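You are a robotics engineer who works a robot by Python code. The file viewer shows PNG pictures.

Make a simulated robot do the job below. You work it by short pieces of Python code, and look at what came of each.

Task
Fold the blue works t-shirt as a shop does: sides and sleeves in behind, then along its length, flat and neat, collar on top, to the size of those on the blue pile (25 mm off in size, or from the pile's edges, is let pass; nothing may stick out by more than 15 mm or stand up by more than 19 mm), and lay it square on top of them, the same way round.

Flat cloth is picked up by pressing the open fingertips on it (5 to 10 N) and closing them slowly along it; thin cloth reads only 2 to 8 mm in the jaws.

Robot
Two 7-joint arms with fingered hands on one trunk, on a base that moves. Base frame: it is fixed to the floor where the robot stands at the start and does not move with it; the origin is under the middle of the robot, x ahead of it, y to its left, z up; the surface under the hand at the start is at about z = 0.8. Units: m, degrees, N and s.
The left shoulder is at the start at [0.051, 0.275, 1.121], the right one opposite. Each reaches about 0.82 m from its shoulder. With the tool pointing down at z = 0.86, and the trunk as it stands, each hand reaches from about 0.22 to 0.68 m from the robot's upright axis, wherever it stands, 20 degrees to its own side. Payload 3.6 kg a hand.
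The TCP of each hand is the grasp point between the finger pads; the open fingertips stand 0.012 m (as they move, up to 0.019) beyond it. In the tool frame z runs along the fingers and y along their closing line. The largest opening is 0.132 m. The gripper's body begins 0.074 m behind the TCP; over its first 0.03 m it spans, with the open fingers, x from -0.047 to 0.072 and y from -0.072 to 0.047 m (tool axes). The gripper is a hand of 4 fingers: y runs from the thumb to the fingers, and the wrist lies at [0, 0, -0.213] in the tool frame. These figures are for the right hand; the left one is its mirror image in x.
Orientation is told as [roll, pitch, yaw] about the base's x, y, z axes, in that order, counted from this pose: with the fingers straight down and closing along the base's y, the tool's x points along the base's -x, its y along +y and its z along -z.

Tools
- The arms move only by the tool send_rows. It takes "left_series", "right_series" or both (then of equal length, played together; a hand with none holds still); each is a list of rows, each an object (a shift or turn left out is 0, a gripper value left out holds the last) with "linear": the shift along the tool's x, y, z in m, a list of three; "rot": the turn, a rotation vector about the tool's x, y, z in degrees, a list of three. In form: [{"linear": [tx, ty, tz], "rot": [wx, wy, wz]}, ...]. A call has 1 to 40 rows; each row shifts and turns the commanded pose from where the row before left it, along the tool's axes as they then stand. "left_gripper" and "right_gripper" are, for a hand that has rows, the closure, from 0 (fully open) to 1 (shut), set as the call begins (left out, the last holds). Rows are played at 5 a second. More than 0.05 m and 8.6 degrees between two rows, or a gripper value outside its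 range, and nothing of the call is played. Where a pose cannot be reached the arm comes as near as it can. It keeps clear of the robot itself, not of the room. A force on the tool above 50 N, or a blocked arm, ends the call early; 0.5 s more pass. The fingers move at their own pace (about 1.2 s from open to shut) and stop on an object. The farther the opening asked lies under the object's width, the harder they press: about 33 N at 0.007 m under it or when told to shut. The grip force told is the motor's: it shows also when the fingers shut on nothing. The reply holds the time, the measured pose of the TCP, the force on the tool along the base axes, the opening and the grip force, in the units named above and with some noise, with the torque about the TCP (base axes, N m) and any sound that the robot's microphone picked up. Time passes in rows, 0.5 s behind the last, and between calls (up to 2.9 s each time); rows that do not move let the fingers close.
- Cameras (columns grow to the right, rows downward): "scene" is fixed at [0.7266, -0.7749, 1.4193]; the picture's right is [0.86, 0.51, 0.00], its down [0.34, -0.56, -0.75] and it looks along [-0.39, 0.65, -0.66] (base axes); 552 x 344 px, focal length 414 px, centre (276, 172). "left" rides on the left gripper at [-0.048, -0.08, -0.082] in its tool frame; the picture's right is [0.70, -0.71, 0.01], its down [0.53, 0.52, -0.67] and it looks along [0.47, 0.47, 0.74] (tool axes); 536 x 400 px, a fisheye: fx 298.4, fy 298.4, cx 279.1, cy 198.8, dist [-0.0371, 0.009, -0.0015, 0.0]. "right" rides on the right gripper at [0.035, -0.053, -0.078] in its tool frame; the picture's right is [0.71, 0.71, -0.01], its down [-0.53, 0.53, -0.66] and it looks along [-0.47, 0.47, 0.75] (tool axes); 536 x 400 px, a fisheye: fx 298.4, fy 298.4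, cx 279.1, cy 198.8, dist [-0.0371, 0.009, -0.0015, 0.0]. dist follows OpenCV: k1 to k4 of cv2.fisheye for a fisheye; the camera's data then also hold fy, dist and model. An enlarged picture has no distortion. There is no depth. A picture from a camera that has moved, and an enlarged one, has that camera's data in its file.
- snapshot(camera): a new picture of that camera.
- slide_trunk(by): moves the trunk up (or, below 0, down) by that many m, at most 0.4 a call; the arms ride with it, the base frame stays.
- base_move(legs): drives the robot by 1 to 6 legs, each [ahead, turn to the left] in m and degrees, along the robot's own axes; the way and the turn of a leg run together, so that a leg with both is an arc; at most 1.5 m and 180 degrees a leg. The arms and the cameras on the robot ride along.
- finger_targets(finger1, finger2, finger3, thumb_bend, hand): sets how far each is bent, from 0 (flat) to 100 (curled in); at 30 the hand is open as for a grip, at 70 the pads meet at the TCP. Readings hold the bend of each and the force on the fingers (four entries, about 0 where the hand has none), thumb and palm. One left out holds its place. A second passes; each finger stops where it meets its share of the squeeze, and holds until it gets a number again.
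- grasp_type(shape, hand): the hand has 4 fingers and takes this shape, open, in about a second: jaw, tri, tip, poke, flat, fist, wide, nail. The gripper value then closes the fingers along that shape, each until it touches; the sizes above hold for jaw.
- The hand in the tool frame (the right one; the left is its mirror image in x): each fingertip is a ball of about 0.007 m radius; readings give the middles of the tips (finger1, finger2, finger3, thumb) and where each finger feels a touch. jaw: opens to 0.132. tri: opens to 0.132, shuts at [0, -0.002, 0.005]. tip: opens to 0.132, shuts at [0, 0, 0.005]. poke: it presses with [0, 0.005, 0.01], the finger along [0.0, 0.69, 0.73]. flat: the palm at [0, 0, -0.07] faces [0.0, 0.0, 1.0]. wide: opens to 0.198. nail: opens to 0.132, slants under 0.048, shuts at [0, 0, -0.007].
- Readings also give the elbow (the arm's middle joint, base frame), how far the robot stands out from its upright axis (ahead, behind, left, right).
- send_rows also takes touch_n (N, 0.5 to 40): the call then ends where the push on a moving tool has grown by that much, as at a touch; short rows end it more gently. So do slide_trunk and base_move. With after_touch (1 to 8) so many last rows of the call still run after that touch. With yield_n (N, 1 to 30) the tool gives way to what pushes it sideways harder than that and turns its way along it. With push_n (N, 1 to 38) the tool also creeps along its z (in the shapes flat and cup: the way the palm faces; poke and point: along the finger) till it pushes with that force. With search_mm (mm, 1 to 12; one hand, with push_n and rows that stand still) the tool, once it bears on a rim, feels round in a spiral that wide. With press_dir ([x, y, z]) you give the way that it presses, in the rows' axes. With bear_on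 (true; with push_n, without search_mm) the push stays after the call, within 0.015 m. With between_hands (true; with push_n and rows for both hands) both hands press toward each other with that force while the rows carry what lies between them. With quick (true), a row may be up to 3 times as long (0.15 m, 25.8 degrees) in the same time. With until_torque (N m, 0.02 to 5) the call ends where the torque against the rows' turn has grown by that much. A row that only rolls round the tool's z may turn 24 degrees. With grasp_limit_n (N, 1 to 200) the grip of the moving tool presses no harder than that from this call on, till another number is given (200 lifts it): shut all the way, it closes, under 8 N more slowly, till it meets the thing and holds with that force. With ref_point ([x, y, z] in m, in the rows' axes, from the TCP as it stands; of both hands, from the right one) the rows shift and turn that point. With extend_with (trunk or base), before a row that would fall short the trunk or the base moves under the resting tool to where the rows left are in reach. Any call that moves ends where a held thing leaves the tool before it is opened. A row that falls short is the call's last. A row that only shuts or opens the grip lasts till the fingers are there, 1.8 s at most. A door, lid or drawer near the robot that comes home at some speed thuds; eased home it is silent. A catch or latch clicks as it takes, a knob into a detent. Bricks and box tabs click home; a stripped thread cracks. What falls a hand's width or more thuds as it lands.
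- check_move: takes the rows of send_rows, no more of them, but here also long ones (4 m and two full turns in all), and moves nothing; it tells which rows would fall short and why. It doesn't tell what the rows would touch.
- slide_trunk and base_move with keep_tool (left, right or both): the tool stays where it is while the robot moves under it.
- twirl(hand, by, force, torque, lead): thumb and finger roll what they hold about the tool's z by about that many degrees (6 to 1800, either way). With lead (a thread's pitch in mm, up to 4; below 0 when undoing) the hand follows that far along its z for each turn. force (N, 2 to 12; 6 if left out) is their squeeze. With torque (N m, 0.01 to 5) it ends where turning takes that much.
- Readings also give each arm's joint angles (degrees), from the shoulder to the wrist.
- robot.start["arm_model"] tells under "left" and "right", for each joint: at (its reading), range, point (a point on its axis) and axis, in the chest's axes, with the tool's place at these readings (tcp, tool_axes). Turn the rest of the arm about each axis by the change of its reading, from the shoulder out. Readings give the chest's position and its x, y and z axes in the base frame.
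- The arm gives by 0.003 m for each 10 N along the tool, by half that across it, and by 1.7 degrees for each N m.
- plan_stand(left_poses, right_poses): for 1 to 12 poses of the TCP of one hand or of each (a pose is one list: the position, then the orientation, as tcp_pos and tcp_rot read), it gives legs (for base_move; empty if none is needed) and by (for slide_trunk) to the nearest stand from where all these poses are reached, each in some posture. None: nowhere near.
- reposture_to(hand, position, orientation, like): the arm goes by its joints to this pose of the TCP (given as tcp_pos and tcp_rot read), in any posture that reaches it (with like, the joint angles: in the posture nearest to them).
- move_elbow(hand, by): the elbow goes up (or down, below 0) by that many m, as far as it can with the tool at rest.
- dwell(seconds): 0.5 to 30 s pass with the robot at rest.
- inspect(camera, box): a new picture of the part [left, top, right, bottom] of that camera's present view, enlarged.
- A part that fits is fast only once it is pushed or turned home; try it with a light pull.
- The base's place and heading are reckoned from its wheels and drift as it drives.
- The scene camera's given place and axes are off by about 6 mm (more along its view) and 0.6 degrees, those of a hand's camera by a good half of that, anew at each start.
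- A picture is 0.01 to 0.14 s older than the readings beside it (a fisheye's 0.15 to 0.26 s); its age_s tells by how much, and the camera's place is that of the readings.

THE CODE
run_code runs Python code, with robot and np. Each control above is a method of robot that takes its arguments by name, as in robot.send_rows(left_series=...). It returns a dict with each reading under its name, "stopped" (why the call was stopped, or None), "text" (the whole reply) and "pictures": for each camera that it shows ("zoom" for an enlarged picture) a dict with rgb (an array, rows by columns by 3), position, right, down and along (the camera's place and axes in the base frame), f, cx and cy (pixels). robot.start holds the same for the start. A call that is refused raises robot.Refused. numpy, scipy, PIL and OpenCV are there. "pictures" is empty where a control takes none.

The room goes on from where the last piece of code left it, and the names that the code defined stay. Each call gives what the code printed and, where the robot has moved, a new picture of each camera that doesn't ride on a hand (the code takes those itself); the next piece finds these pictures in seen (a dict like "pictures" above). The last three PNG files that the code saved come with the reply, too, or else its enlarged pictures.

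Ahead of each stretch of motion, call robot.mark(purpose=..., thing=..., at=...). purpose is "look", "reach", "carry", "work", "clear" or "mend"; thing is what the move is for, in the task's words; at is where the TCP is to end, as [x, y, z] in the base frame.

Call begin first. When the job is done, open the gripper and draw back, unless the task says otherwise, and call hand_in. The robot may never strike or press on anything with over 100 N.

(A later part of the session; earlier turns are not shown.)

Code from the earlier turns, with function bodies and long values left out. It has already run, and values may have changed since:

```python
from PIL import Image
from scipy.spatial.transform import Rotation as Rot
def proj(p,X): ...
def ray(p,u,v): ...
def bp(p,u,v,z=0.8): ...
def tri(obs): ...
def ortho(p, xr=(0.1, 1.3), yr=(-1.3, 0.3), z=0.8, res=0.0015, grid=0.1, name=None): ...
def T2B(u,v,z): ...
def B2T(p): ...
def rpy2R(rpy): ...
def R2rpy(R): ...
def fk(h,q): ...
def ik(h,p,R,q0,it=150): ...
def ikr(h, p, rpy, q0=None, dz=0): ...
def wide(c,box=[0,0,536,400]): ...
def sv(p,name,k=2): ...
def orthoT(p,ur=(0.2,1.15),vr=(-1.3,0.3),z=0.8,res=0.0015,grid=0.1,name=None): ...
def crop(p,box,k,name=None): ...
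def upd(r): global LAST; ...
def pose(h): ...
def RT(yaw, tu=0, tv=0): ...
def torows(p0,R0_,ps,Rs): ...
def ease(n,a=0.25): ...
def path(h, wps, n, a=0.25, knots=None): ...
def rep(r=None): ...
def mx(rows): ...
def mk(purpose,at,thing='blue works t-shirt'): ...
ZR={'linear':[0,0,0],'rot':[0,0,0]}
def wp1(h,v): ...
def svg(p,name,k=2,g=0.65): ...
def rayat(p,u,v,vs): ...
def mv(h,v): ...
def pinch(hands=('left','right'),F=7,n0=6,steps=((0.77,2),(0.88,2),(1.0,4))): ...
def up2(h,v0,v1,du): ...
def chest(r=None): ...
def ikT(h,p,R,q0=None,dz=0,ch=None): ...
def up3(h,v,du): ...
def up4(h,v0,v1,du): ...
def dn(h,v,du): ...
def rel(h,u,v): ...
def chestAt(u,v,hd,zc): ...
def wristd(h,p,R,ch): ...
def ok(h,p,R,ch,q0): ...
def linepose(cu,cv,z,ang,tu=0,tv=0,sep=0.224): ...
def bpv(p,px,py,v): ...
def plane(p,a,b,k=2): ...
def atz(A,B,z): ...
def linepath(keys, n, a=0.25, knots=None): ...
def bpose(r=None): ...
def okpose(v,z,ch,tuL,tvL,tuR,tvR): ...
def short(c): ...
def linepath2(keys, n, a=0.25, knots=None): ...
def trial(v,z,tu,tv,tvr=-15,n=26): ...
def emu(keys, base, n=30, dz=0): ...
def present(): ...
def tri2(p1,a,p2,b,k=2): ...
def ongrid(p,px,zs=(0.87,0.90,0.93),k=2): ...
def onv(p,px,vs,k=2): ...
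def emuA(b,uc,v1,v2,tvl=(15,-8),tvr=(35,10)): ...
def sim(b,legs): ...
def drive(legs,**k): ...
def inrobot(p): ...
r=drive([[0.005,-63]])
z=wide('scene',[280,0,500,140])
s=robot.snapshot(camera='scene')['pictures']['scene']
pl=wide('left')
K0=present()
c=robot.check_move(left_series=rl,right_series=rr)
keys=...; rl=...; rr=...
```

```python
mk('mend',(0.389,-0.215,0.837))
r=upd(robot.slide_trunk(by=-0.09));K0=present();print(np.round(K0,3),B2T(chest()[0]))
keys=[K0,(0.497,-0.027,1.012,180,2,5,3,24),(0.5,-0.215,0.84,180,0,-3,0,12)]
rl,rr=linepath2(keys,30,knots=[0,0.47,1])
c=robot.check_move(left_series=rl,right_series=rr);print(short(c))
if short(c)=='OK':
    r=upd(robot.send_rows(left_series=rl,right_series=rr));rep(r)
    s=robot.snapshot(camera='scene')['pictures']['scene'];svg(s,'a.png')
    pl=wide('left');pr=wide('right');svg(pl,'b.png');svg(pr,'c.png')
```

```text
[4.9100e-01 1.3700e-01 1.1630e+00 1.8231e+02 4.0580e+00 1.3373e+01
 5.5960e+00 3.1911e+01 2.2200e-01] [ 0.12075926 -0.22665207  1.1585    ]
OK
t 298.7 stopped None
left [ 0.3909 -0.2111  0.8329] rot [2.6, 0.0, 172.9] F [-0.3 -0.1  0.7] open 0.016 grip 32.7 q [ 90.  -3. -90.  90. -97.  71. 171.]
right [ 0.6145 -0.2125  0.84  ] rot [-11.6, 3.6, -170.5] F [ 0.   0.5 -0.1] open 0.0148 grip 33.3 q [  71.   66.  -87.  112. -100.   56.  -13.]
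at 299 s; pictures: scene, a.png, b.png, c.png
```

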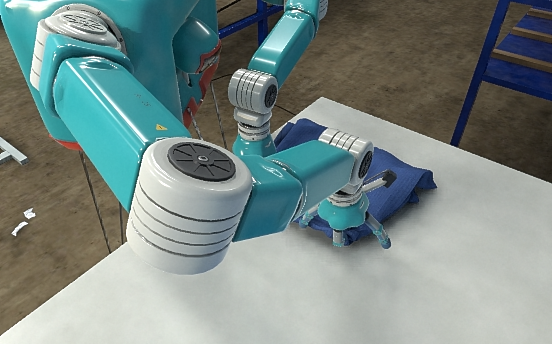

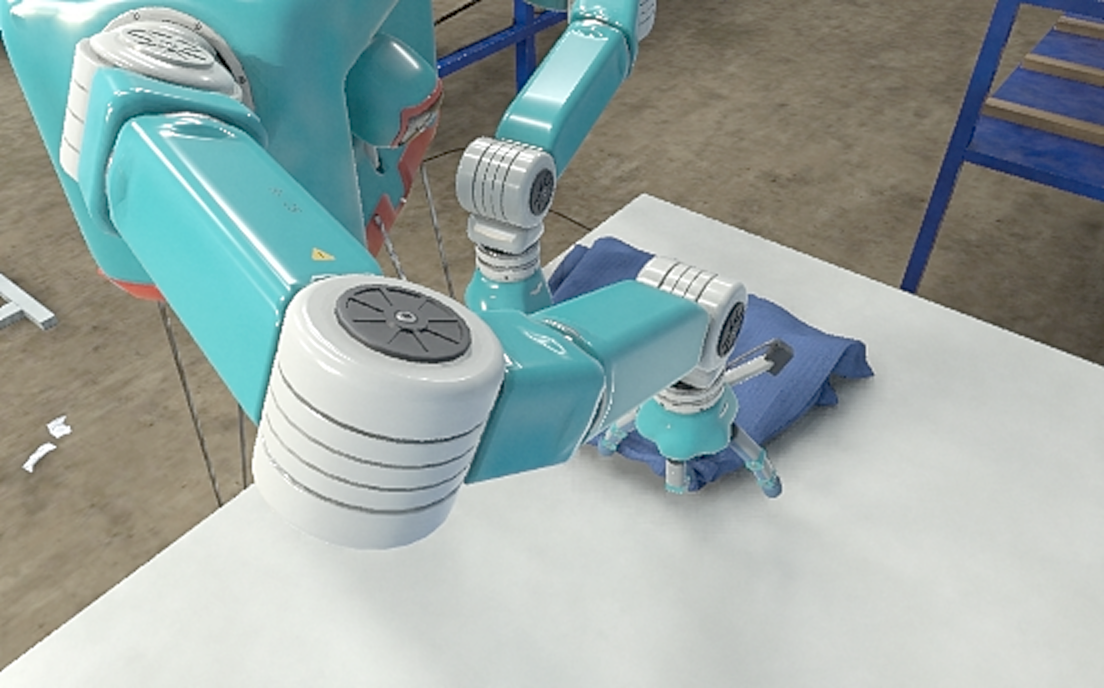

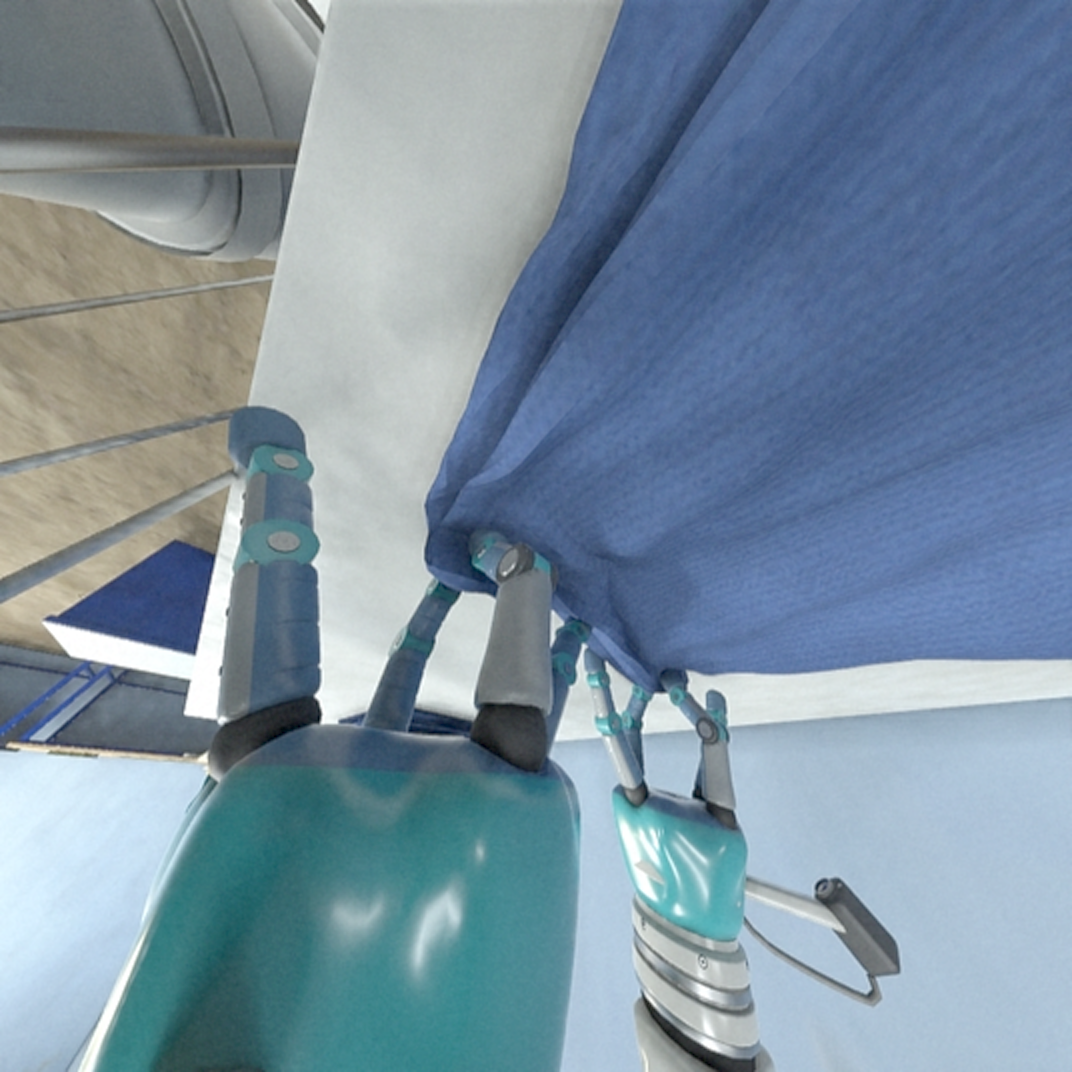

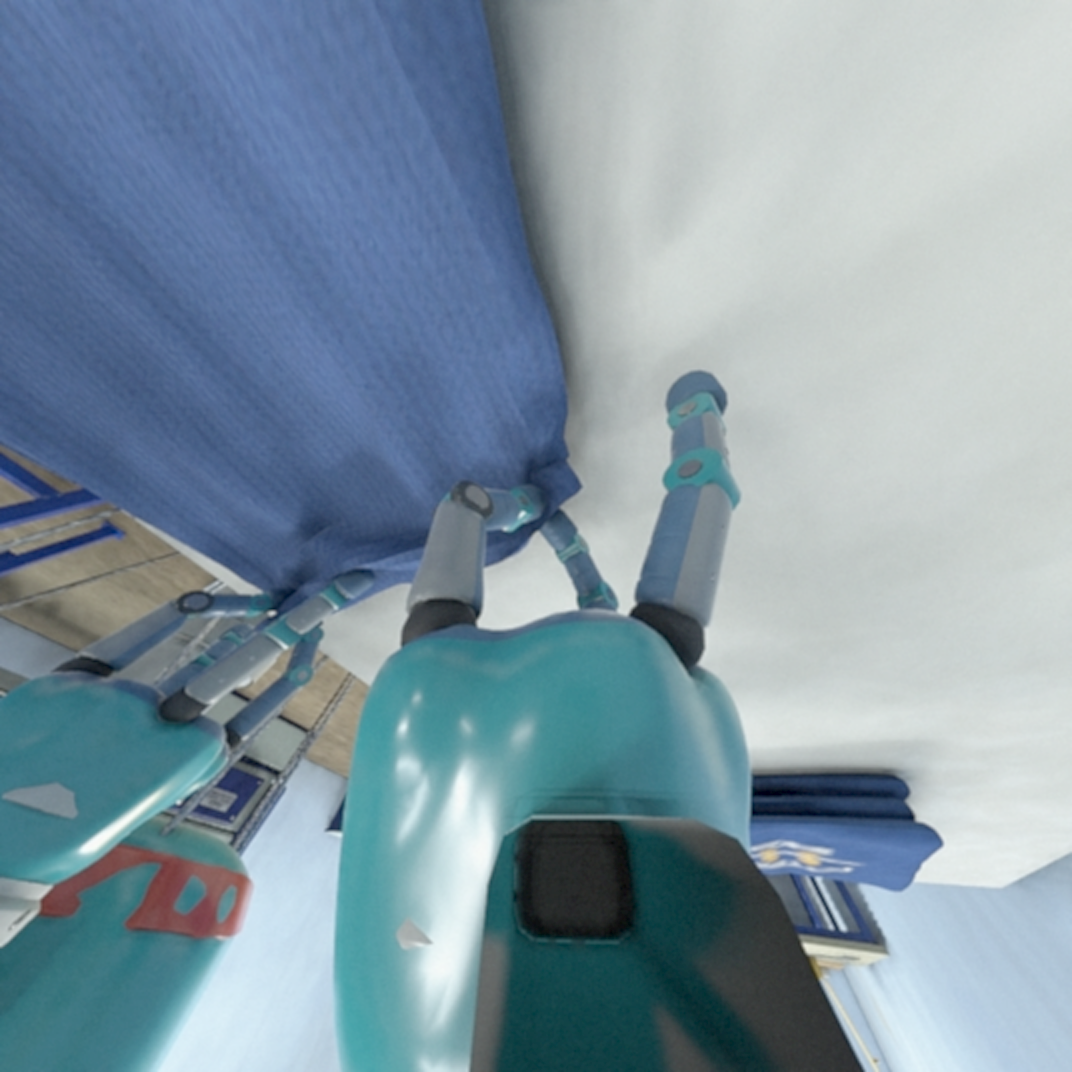

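```python
z=wide('scene',[260,90,460,250]);svg(z,'a.png',g=0.55)
orthoT(s,ur=(0.25,0.85),vr=(-0.35,0.25),z=0.82,res=0.0007,grid=0.05,name='b.png');
```

```text
at 299 s; pictures: a.png, b.png
```

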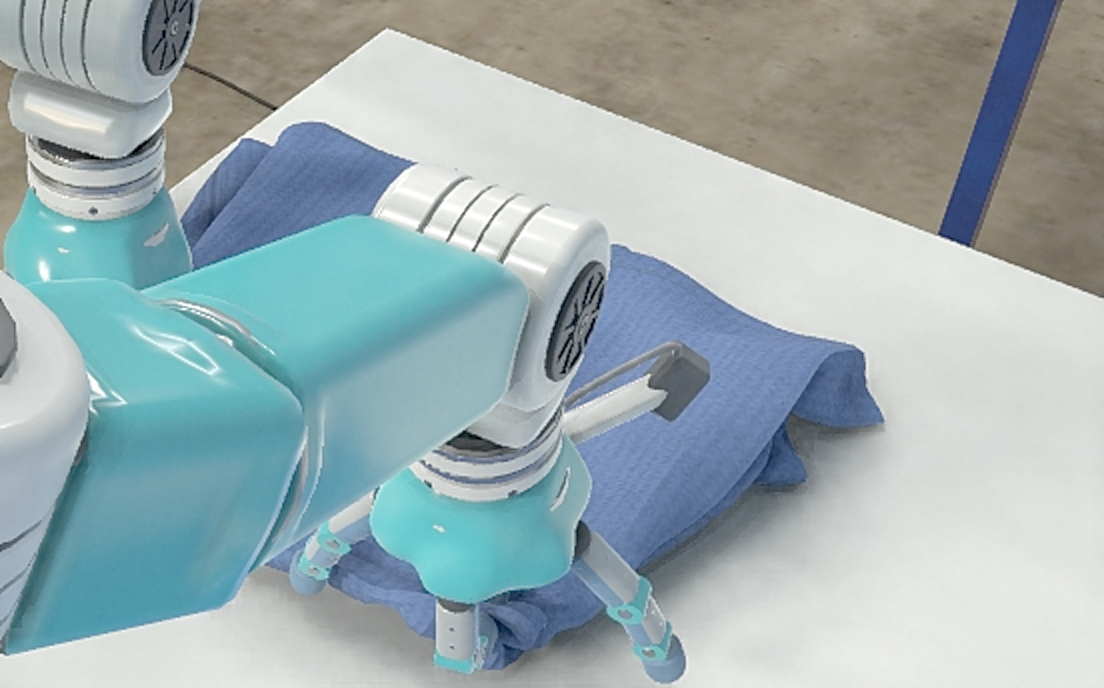

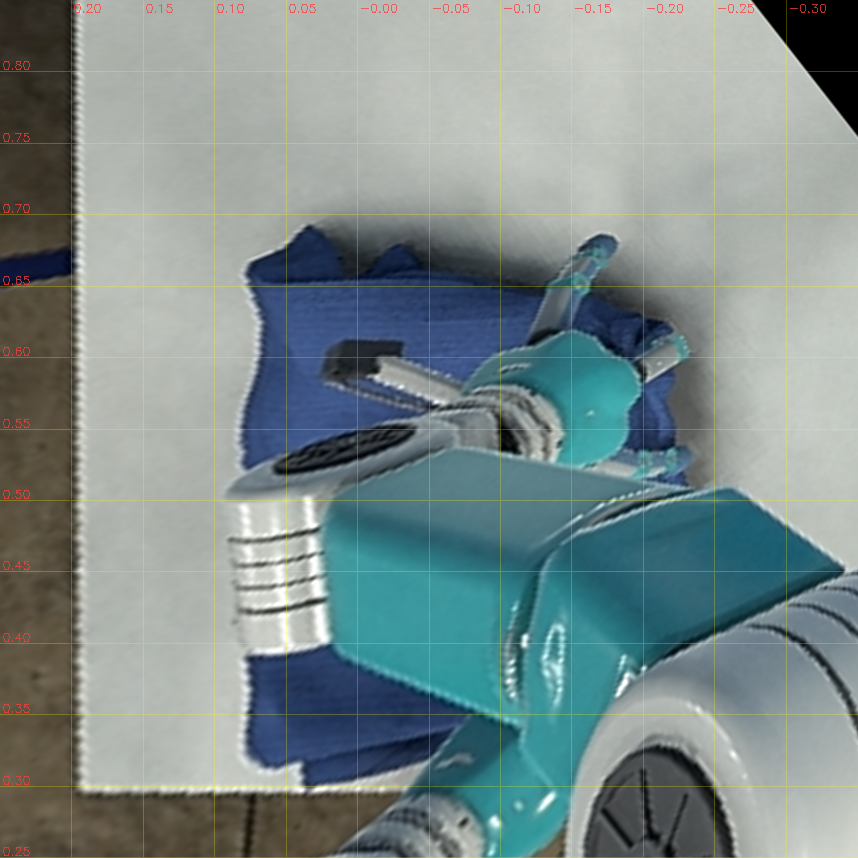

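```python
pL=B2T(pose('left')[0]);pR=B2T(pose('right')[0])
mk('clear',(pL[0],pL[1],0.9))
rl=[ZR]*3+path('left',[((pL[0],pL[1]-0.003,0.87),RT(178,0,-3)),((0.37,-0.10,0.98),RT(165,0,0)),((0.33,0.16,1.03),RT(140,0,0))],22,knots=[0,0.2,0.55,1])
rr=[ZR]*3+path('right',[((pR[0],pR[1]-0.003,0.877),RT(197,0,10)),((0.59,-0.13,0.97),RT(190,0,5)),((0.52,0.05,1.0),RT(180,0,5))],22,knots=[0,0.2,0.55,1])
c=robot.check_move(left_series=rl,right_series=rr);print(short(c),mx(rl),mx(rr))
if short(c)=='OK':
    r=upd(robot.send_rows(left_series=rl,right_series=rr,left_gripper=0.45,right_gripper=0.45));rep(r)
    s=robot.snapshot(camera='scene')['pictures']['scene']
    pl=wide('left');pr=wide('right');svg(pl,'b.png');svg(pr,'c.png');svg(s,'a.png')
```

```text
OK (np.float64(0.038), np.float64(3.4)) (np.float64(0.028), np.float64(1.5))
t 305.4 stopped None
left [0.3287 0.1589 1.0303] rot [0.2, 0.0, 132.7] F [-0.2 -0.1 -0.1] open 0.0726 grip 0.1 q [ 87.  66. -68. 120. -78.  91.  91.]
right [0.5198 0.0482 1.0011] rot [-4.8, 0.2, 173.0] F [ 0.1  0.2 -0.3] open 0.073 grip 0.1 q [100.  21. -81.  72. -80.  81.  12.]
at 305 s; pictures: scene, b.png, c.png, a.png
```

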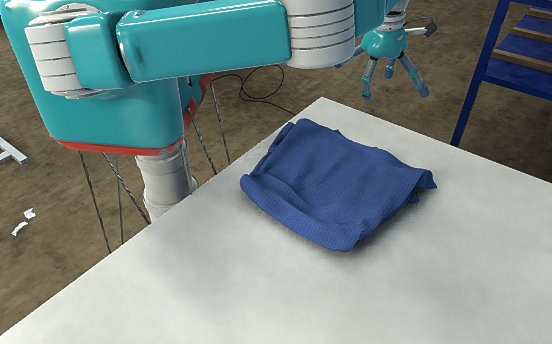

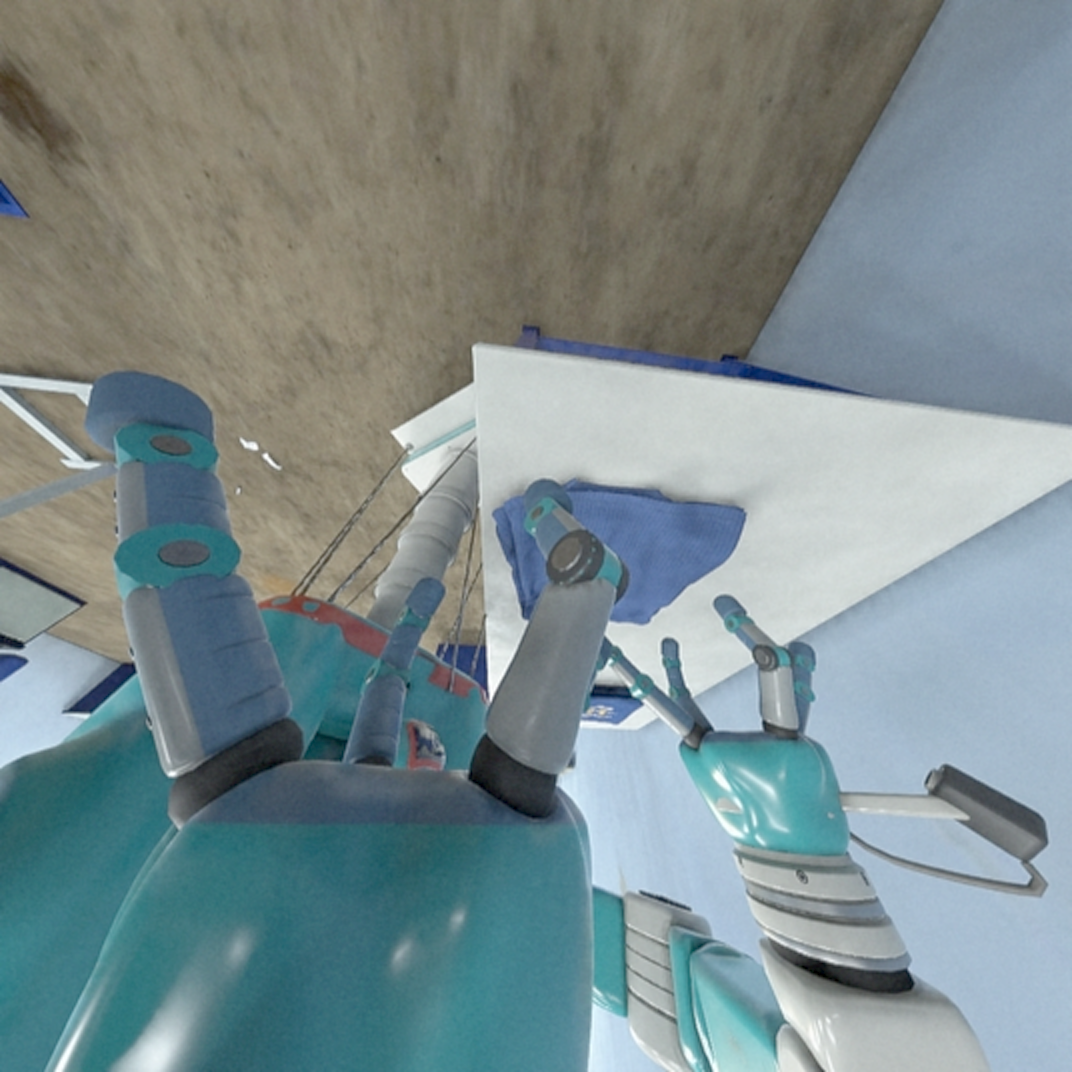

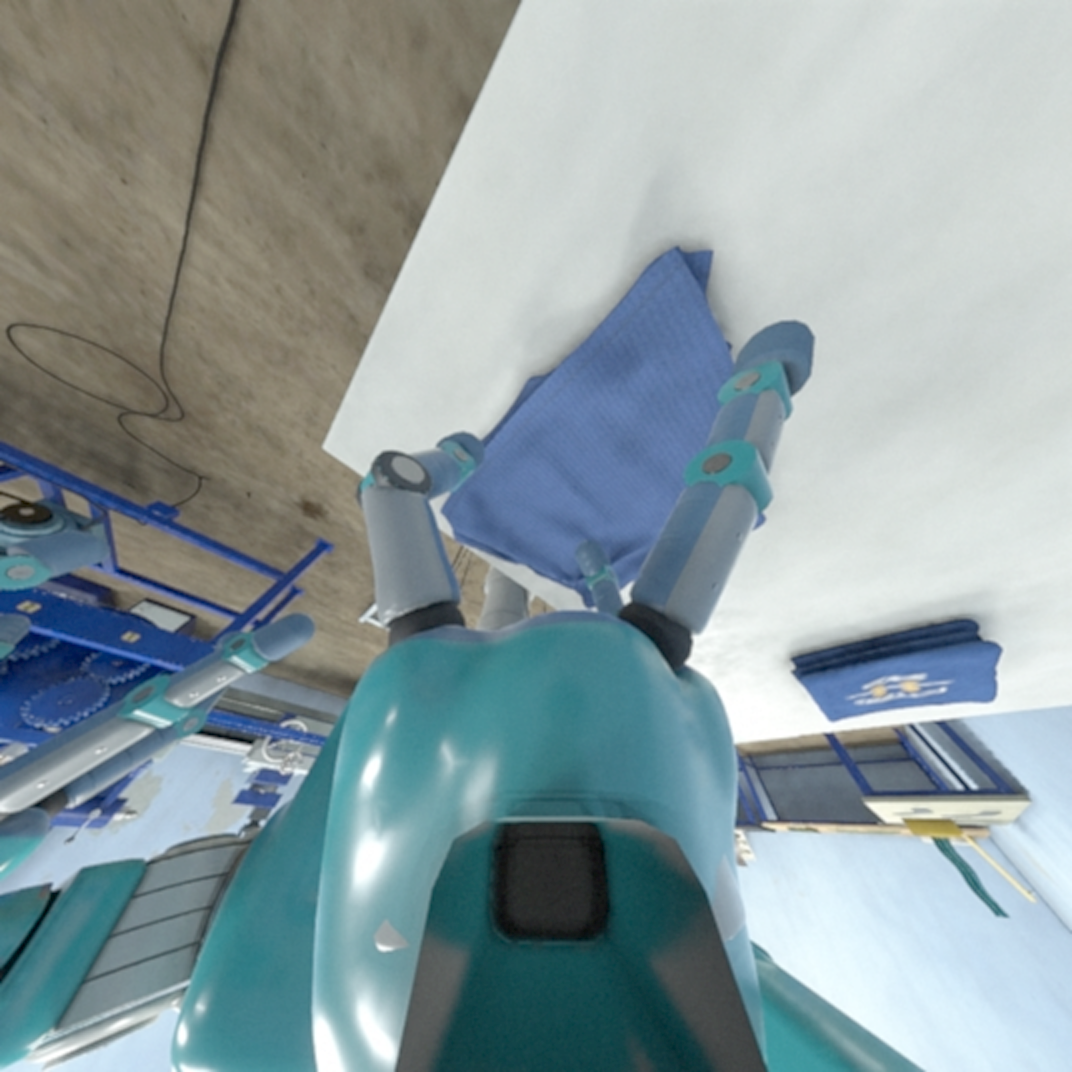

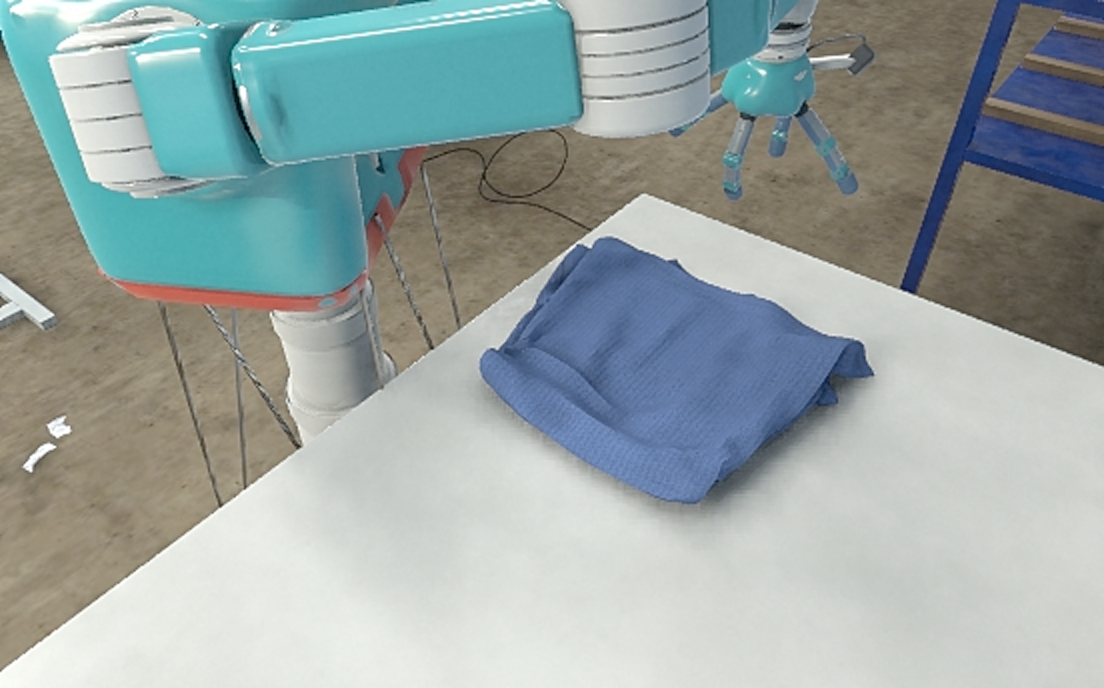

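```python
z=wide('scene',[225,100,455,260]);svg(z,'a.png',g=0.55)
def G(im,g=0.6): return (255*(im/255.)**g).astype(np.uint8)
kw=dict(ur=(0.27,0.75),vr=(-0.3,0.16),z=0.82,res=0.0008,grid=0.05)
zr=wide('right',[60,0,420,330]);zl=wide('left',[200,100,500,300])
Image.fromarray(G(np.hstack([orthoT(z,**kw),orthoT(pr,**kw),orthoT(pl,**kw)]))).save('b.png')
svg(zl,'c.png',g=0.55)
```

```text
at 305 s; pictures: a.png, b.png, c.png
```

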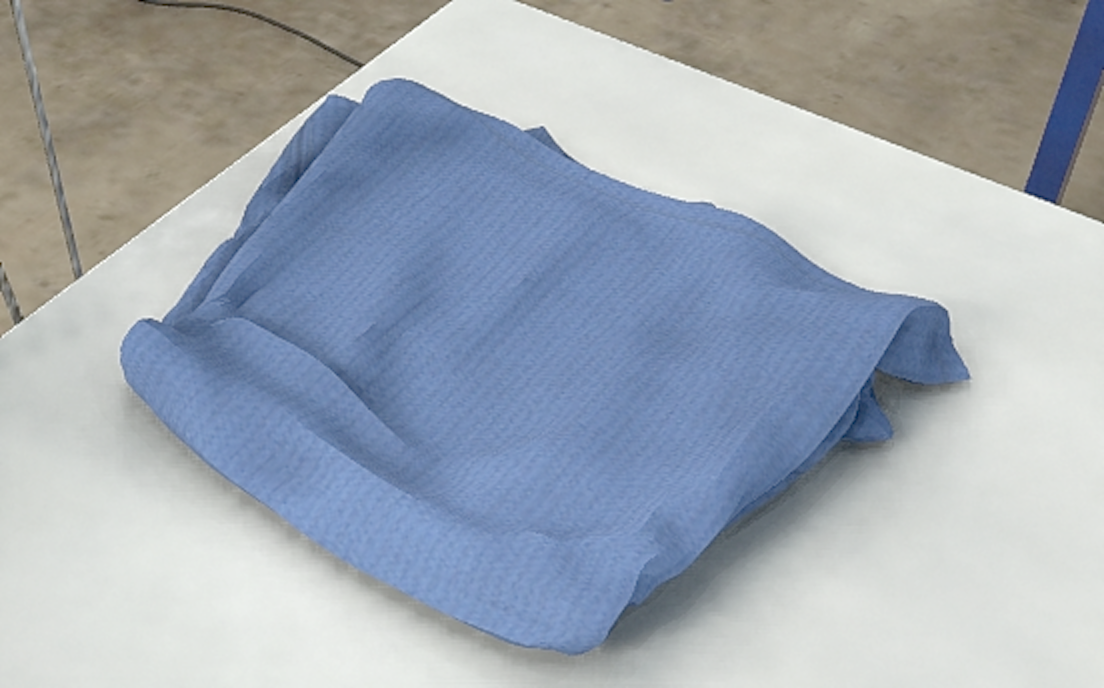

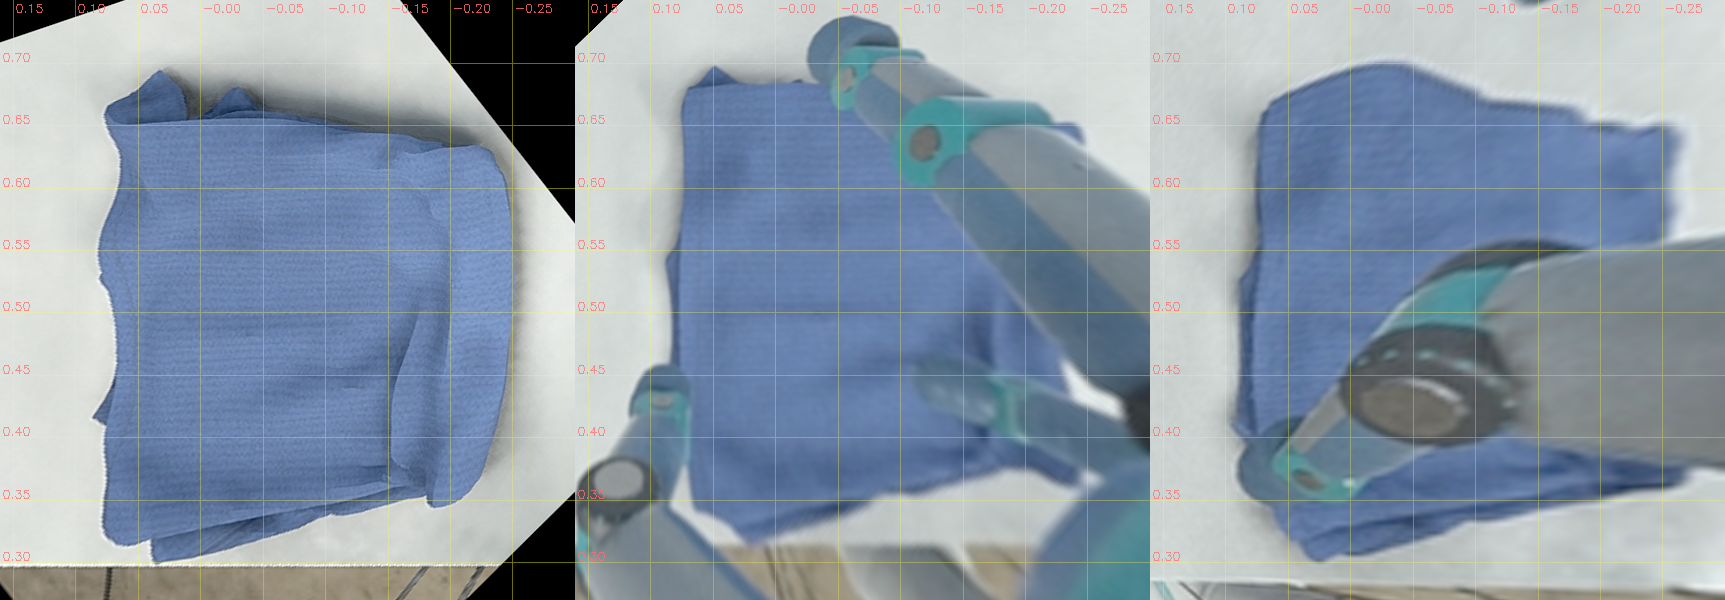

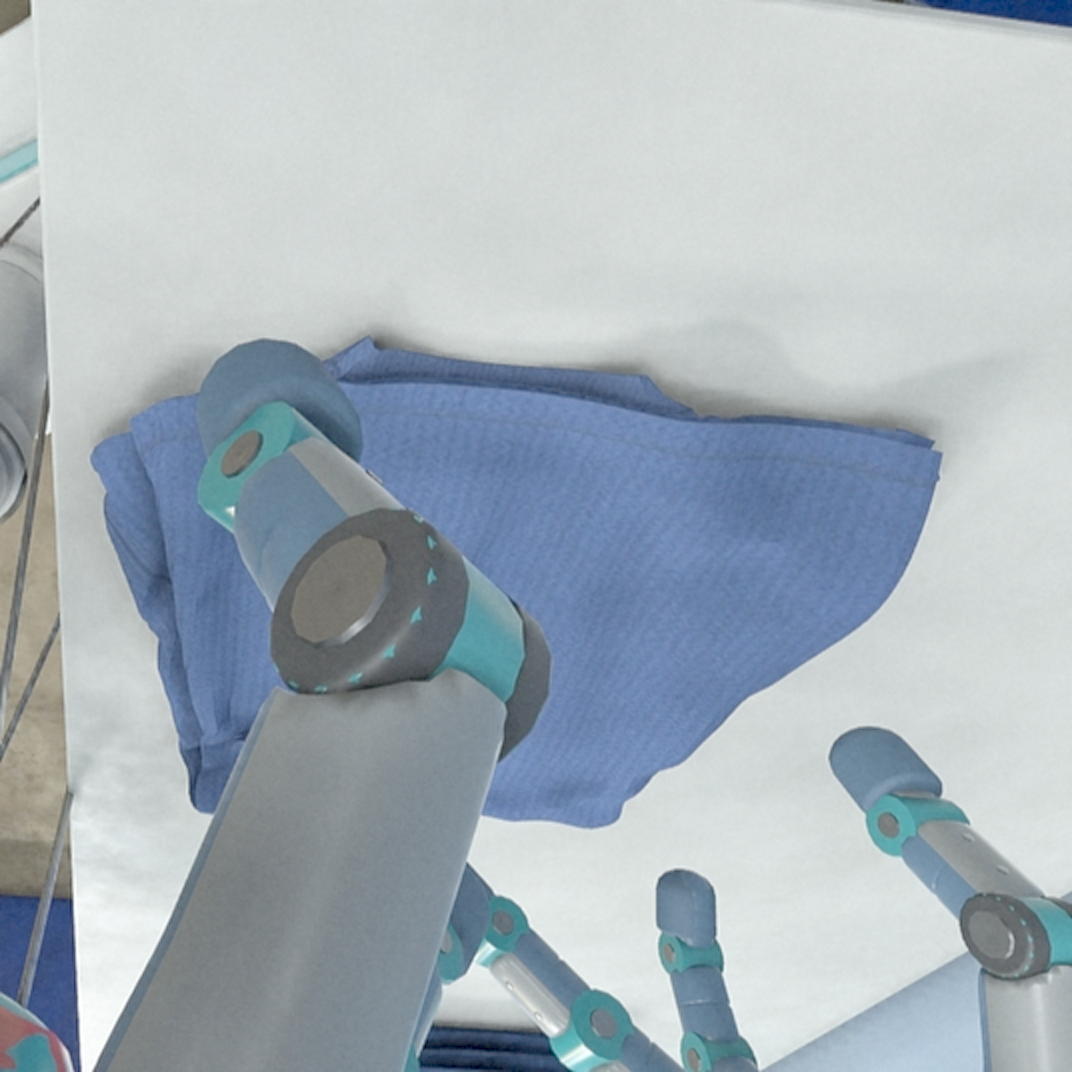

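```python
def emu2(wl,wr,base=None,n=30,dz=0,full=False):
    bn=np.array(bpose(),float);base=bn if base is None else base
    dl=bn[2]-base[2];Rz=Rot.from_rotvec([0,0,np.radians(dl)]).as_matrix()
    o_new=T2B(base[0],base[1],0);o_now=T2B(bn[0],bn[1],0);kw={}
    for h,w in (('left',wl),('right',wr)):
        if w is None: continue
        kw[h+'_series']=path(h,[(B2T(o_now+Rz@(T2B(*p)-o_new))+[0,0,dz],Rz@R) for p,R in w],n,a=0.01,knots=np.linspace(0,1,len(w)+1))
    t=short(robot.check_move(**kw));return t if full else t[:170]
import re
wl=[((0.343,0.045,0.827),RT(90)),((0.345,-0.08,1.02),RT(90,0,-5)),((0.345,-0.17,1.09),RT(90,0,-10))]
wr=[((0.645,0.06,0.82),RT(170,6,10)),((0.645,-0.08,1.02),RT(170,3,0)),((0.645,-0.17,1.09),RT(170,0,-10))]
print(emu2(wl,wr))
for hd in (20,10,0,-10,-20,-28):
    b=sim(bpose(),[[0,hd-bpose()[2]]])[0]
    print(b,'apex',emu2(wl[2:],wr[2:],b,20))
    print('    end',emu2(wl[2:]+[((0.345,-0.38,1.02),RT(90,0,-20)),((0.345,-0.53,0.86),RT(90,0,-25))],wr[2:]+[((0.645,-0.38,1.02),RT(170,0,-20)),((0.645,-0.53,0.86),RT(170,0,-25))],b,39))
```

```text
OK
(np.float64(0.116), np.float64(-0.217), np.float64(20.0)) apex OK
    end left hand would fall short: row 22, 23, 24, 25, 26, 27, 28, 29, 30, 31, 32, 33, 34, 35, 36, 37, 38, 39 (row 22: the arm would meet the robot's body; short by 0.009 m and 
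(np.float64(0.119), np.float64(-0.209), np.float64(10.0)) apex OK
    end left hand would fall short: row 25, 26, 27, 28, 29, 30, 31, 32, 33, 34, 35, 36, 37, 38, 39 (row 25: the arm would meet the robot's body; short by 0.011 m and 1.0 degrees;
(np.float64(0.122), np.float64(-0.201), np.float64(0.0)) apex right hand would fall short: row 19, 20 (row 19: the arm would meet the robot's body; short by 0.005 m and 1.0 degrees; the last pose is in reach with the trunk moved by 
    end left hand would fall short: row 15, 16, 17, 18, 19, 20, 21, 22, 23, 24, 25, 26, 27, 28, 29, 30, 31, 32, 33, 34, 35, 36, 37, 38, 39 (row 15: the arm would meet the robot's
(np.float64(0.127), np.float64(-0.193), np.float64(-10.0)) apex right hand would fall short: row 12, 13, 14, 15, 16, 17, 18, 19, 20 (row 12: the arm would meet the robot's body; short by 0.007 m and 2.0 degrees; no clear posture reach
    end left hand would fall short: row 15, 16, 17, 18, 19, 20, 21, 22, 23, 24, 25, 26, 27, 28, 29, 30, 31, 32, 33, 34, 35, 36, 37, 38, 39 (row 15: the arm would meet the robot's
(np.float64(0.134), np.float64(-0.187), np.float64(-20.0)) apex left hand would fall short: row 20 (row 20: joint 4, 6 at its end (1 is at the shoulder); short by 0.009 m and 0.0 degrees; the last pose is in reach with the trunk moved
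    end left hand would fall short: row 12, 17, 18, 19, 20, 21, 22, 23, 24, 25, 26, 27, 28, 29, 30, 31, 32, 33, 34, 35, 36, 37, 38, 39 (row 12: joint 4, 6 at its end (1 is at the
(np.float64(0.139), np.float64(-0.182), np.float64(-28.0)) apex left hand would fall short: row 15, 16, 17, 18, 19, 20 (row 15: joint 4, 6 at its end (1 is at the shoulder); short by 0.008 m and 1.0 degrees; the last pose is in reach 
    end left hand would fall short: row 7, 8, 9, 10, 11, 12, 13, 35, 36, 37 (row 7: joint 4, 6 at its end (1 is at the shoulder); short by 0.004 m and 0.0 degrees; another postur
at 305 s; pictures: scene
```

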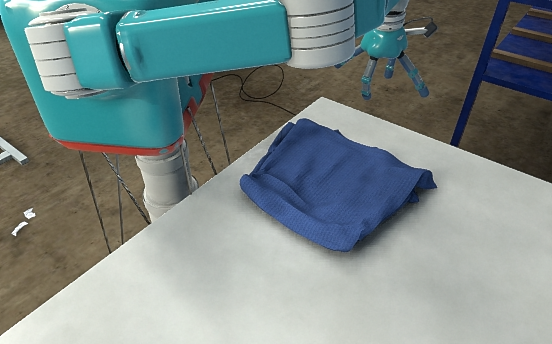

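```python
def W(uL_,uR_,v,z,lL,lR,yl=90,yr=170): return ((uL_,v,z),RT(yl,*lL)),((uR_,v,z),RT(yr,*lR))
P=[W(0.343,0.645,0.05,0.825,(0,0),(6,10)),W(0.36,0.62,-0.08,1.0,(0,-8),(6,8)),W(0.385,0.60,-0.26,1.08,(0,-30),(8,10))]
print(emu2([p[0] for p in P],[p[1] for p in P]))
Q=[P[2],W(0.37,0.625,-0.42,0.99,(0,-30),(8,0)),W(0.345,0.645,-0.535,0.86,(0,-25),(8,-10))]
for d,t in [(-0.1,-30),(-0.12,-36),(-0.15,-36),(-0.1,-42),(-0.13,-42),(-0.08,-48)]:
    b=sim(bpose(),[[d,t]])[0]
    print(d,t,np.round(b,3),'apex',emu2([Q[0][0]],[Q[0][1]],b,20)[:110])
    print('    end',emu2([p[0] for p in Q],[p[1] for p in Q],b,39)[:140])
```

```text
OK
-0.1 -30 [ 0.027 -0.23   1.6  ] apex OK
    end left hand would fall short: row 32, 33, 34, 35, 36, 37, 38, 39 (row 32: the arm would meet the robot's body; short by 0.014 m and 0.0 degree
-0.12 -36 [ 0.01  -0.225 -4.4  ] apex OK
    end left hand would fall short: row 34, 35, 36, 37, 38, 39 (row 34: the arm would meet the robot's body; short by 0.003 m and 0.0 degrees; no cl
-0.15 -36 [-0.019 -0.232 -4.4  ] apex right hand would fall short: row 19, 20 (row 19: the arm is stretched; short by 0.007 m and 1.0 degrees; no cl
    end left hand would fall short: row 35, 36, 37, 38, 39 (row 35: the arm would meet the robot's body; short by 0.011 m and 0.0 degrees; no clear 
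-0.1 -42 [  0.031  -0.211 -10.4  ] apex OK
    end left hand would fall short: row 36, 37, 38, 39 (row 36: the arm would meet the robot's body; short by 0.003 m and 0.0 degrees; the last pose
-0.13 -42 [ 3.00e-03 -2.16e-01 -1.04e+01] apex right hand would fall short: row 18, 19, 20 (row 18: the arm would meet the robot's body; short by 0.007 m and
    end left hand would fall short: row 37, 38, 39 (row 37: the arm would meet the robot's body; short by 0.009 m and 0.0 degrees; the last pose is 
-0.08 -48 [  0.054  -0.199 -16.4  ] apex OK
    end left hand would fall short: row 38, 39 (row 38: the arm would meet the robot's body; short by 0.004 m and 0.0 degrees; the last pose is in r
at 305 s; pictures: scene
```

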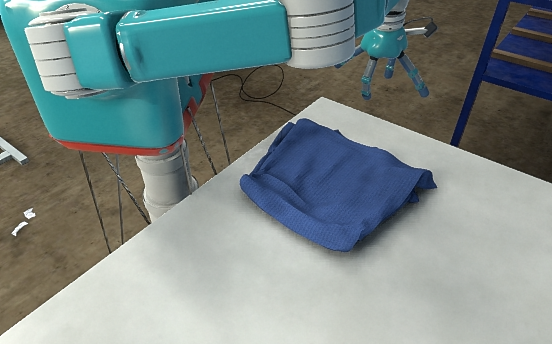

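```python
rl=path('left',[((0.343,0.045,0.885),RT(90))],12);rr=path('right',[((0.645,0.058,0.885),RT(170,6,9))],12)
c=robot.check_move(left_series=rl,right_series=rr);print(short(c),mx(rl),mx(rr))
if short(c)=='OK':
    mk('reach',(0.343,0.045,0.827))
    r=upd(robot.send_rows(left_series=rl,right_series=rr,left_gripper=0.58,right_gripper=0.58));rep(r)
    pl=wide('left');pr=wide('right');svg(pl,'b.png',g=0.55);svg(pr,'c.png',g=0.55)
    svg(wide('scene',[225,80,475,260]),'a.png',g=0.55)
```

```text
OK (np.float64(0.021), np.float64(5.5)) (np.float64(0.019), np.float64(1.3))
t 308.2 stopped None
left [0.3444 0.0452 0.8843] rot [0.3, -0.4, 82.9] F [ 0.3  0.1 -0.2] open 0.0562 grip 0.0 q [  78.   42.  -81.  121. -100.   83.   63.]
right [0.6438 0.0588 0.8845] rot [-9.7, 3.7, 162.8] F [-0.   0.3 -0.1] open 0.0555 grip 0.1 q [ 88.  16. -86.  48. -88.  68.   1.]
at 308 s; pictures: scene, b.png, c.png, a.png
```

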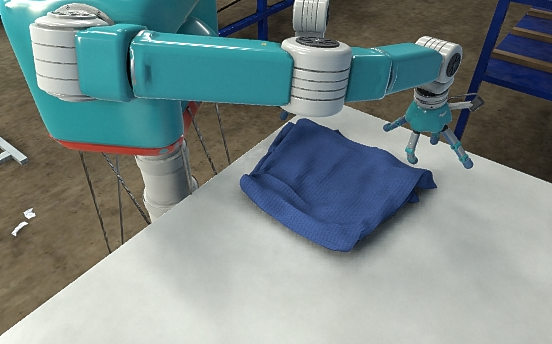

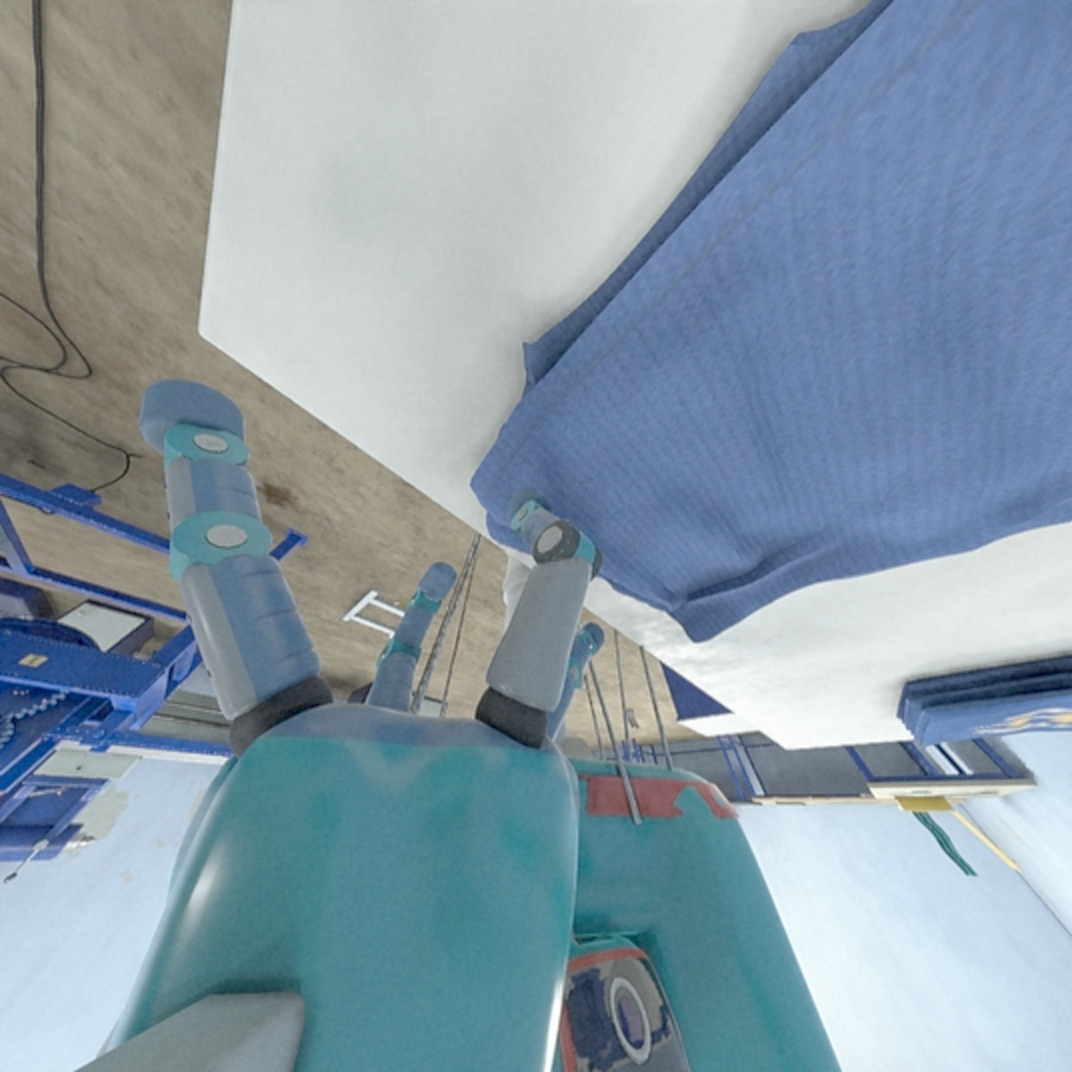

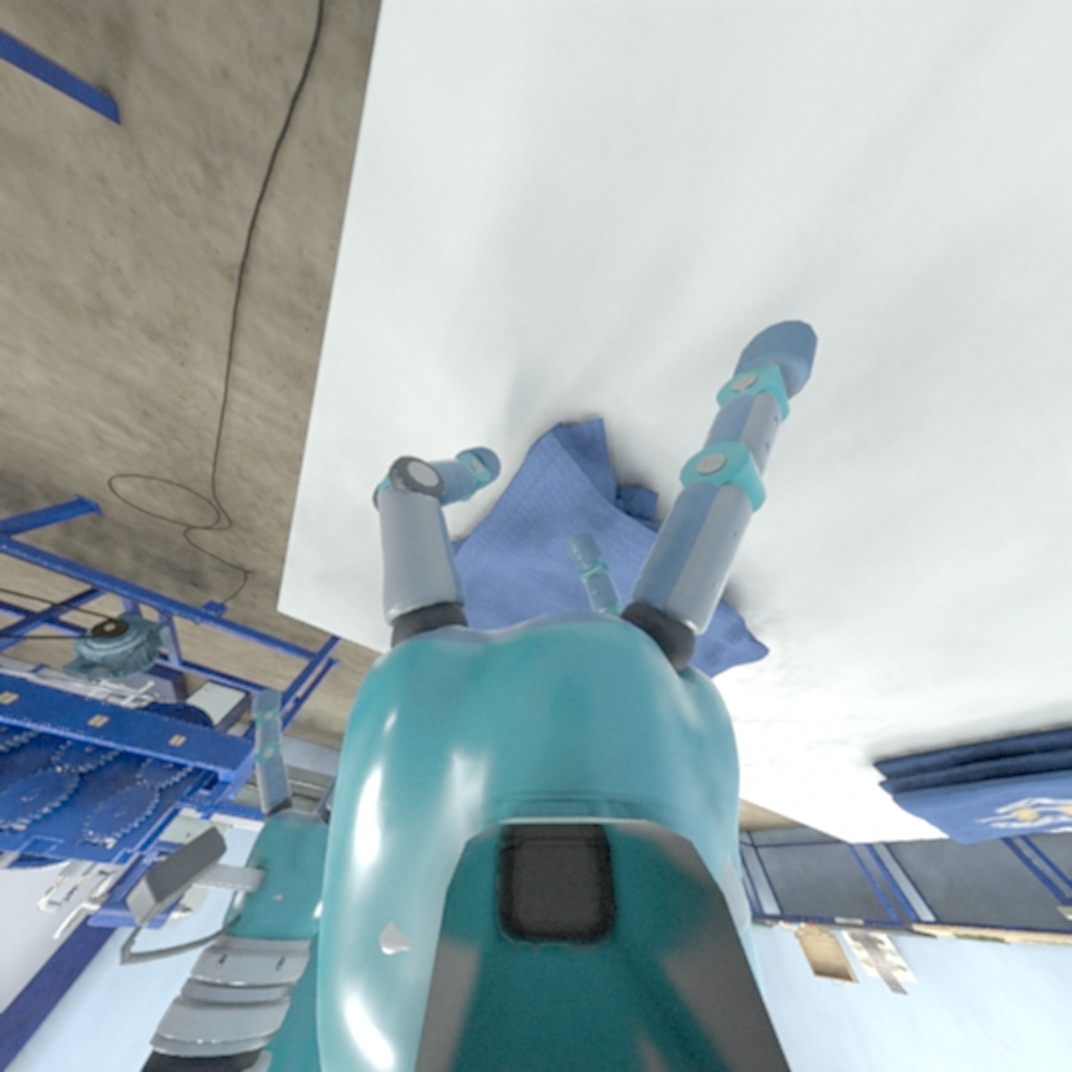

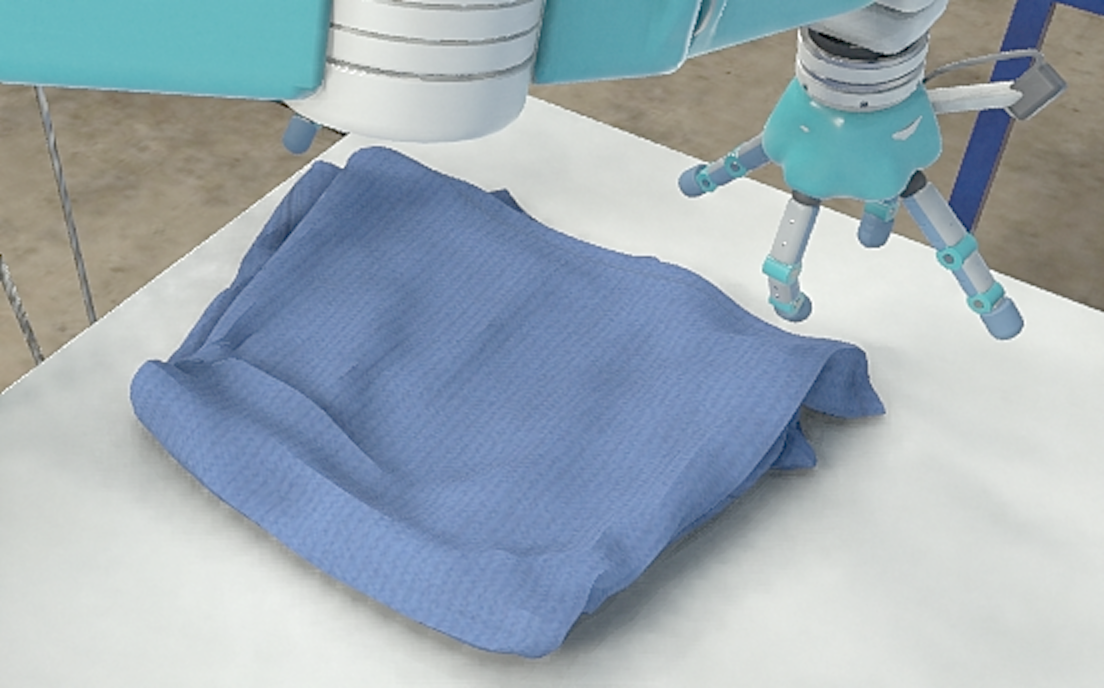

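```python
zs=wide('scene',[225,80,475,260])
print('near corner',tri2(pl,(474,483),zs,(368,150)))
print('near shoulder',tri2(pl,(490,530),zs,(318,161)))
print('collar tip',tri2(pl,(525,343),zs,(505,190)))
print('far corner',tri2(pr,(558,423),zs,(852,343)),'tip',tri2(pr,(603,419),zs,(885,413)),'bit',tri2(pr,(657,492),zs,(815,466)))
print('ridge near',tri2(pl,(697,640),zs,(140,368)),'ridge far',tri2(pr,(768,652),zs,(545,656)))
kw=dict(ur=(0.27,0.47),vr=(-0.06,0.14),res=0.0004,grid=0.02)
Image.fromarray(G(np.hstack([orthoT(pl,z=0.825,**kw),orthoT(pr,z=0.82,ur=(0.54,0.74),vr=(-0.06,0.14),res=0.0004,grid=0.02)]))).save('a.png')
```

```text
near corner (array([0.331, 0.059, 0.824]), np.float64(0.011))
near shoulder (array([0.31 , 0.026, 0.827]), np.float64(0.004))
collar tip (array([0.417, 0.089, 0.817]), np.float64(0.002))
far corner (array([0.671, 0.069, 0.826]), np.float64(0.024)) tip (array([0.697, 0.046, 0.809]), np.float64(0.009)) bit (array([ 0.684, -0.022,  0.811]), np.float64(0.009))
ridge near (array([ 0.37 , -0.218,  0.85 ]), np.float64(0.0)) ridge far (array([ 0.638, -0.236,  0.829]), np.float64(0.006))
at 308 s; pictures: a.png
```

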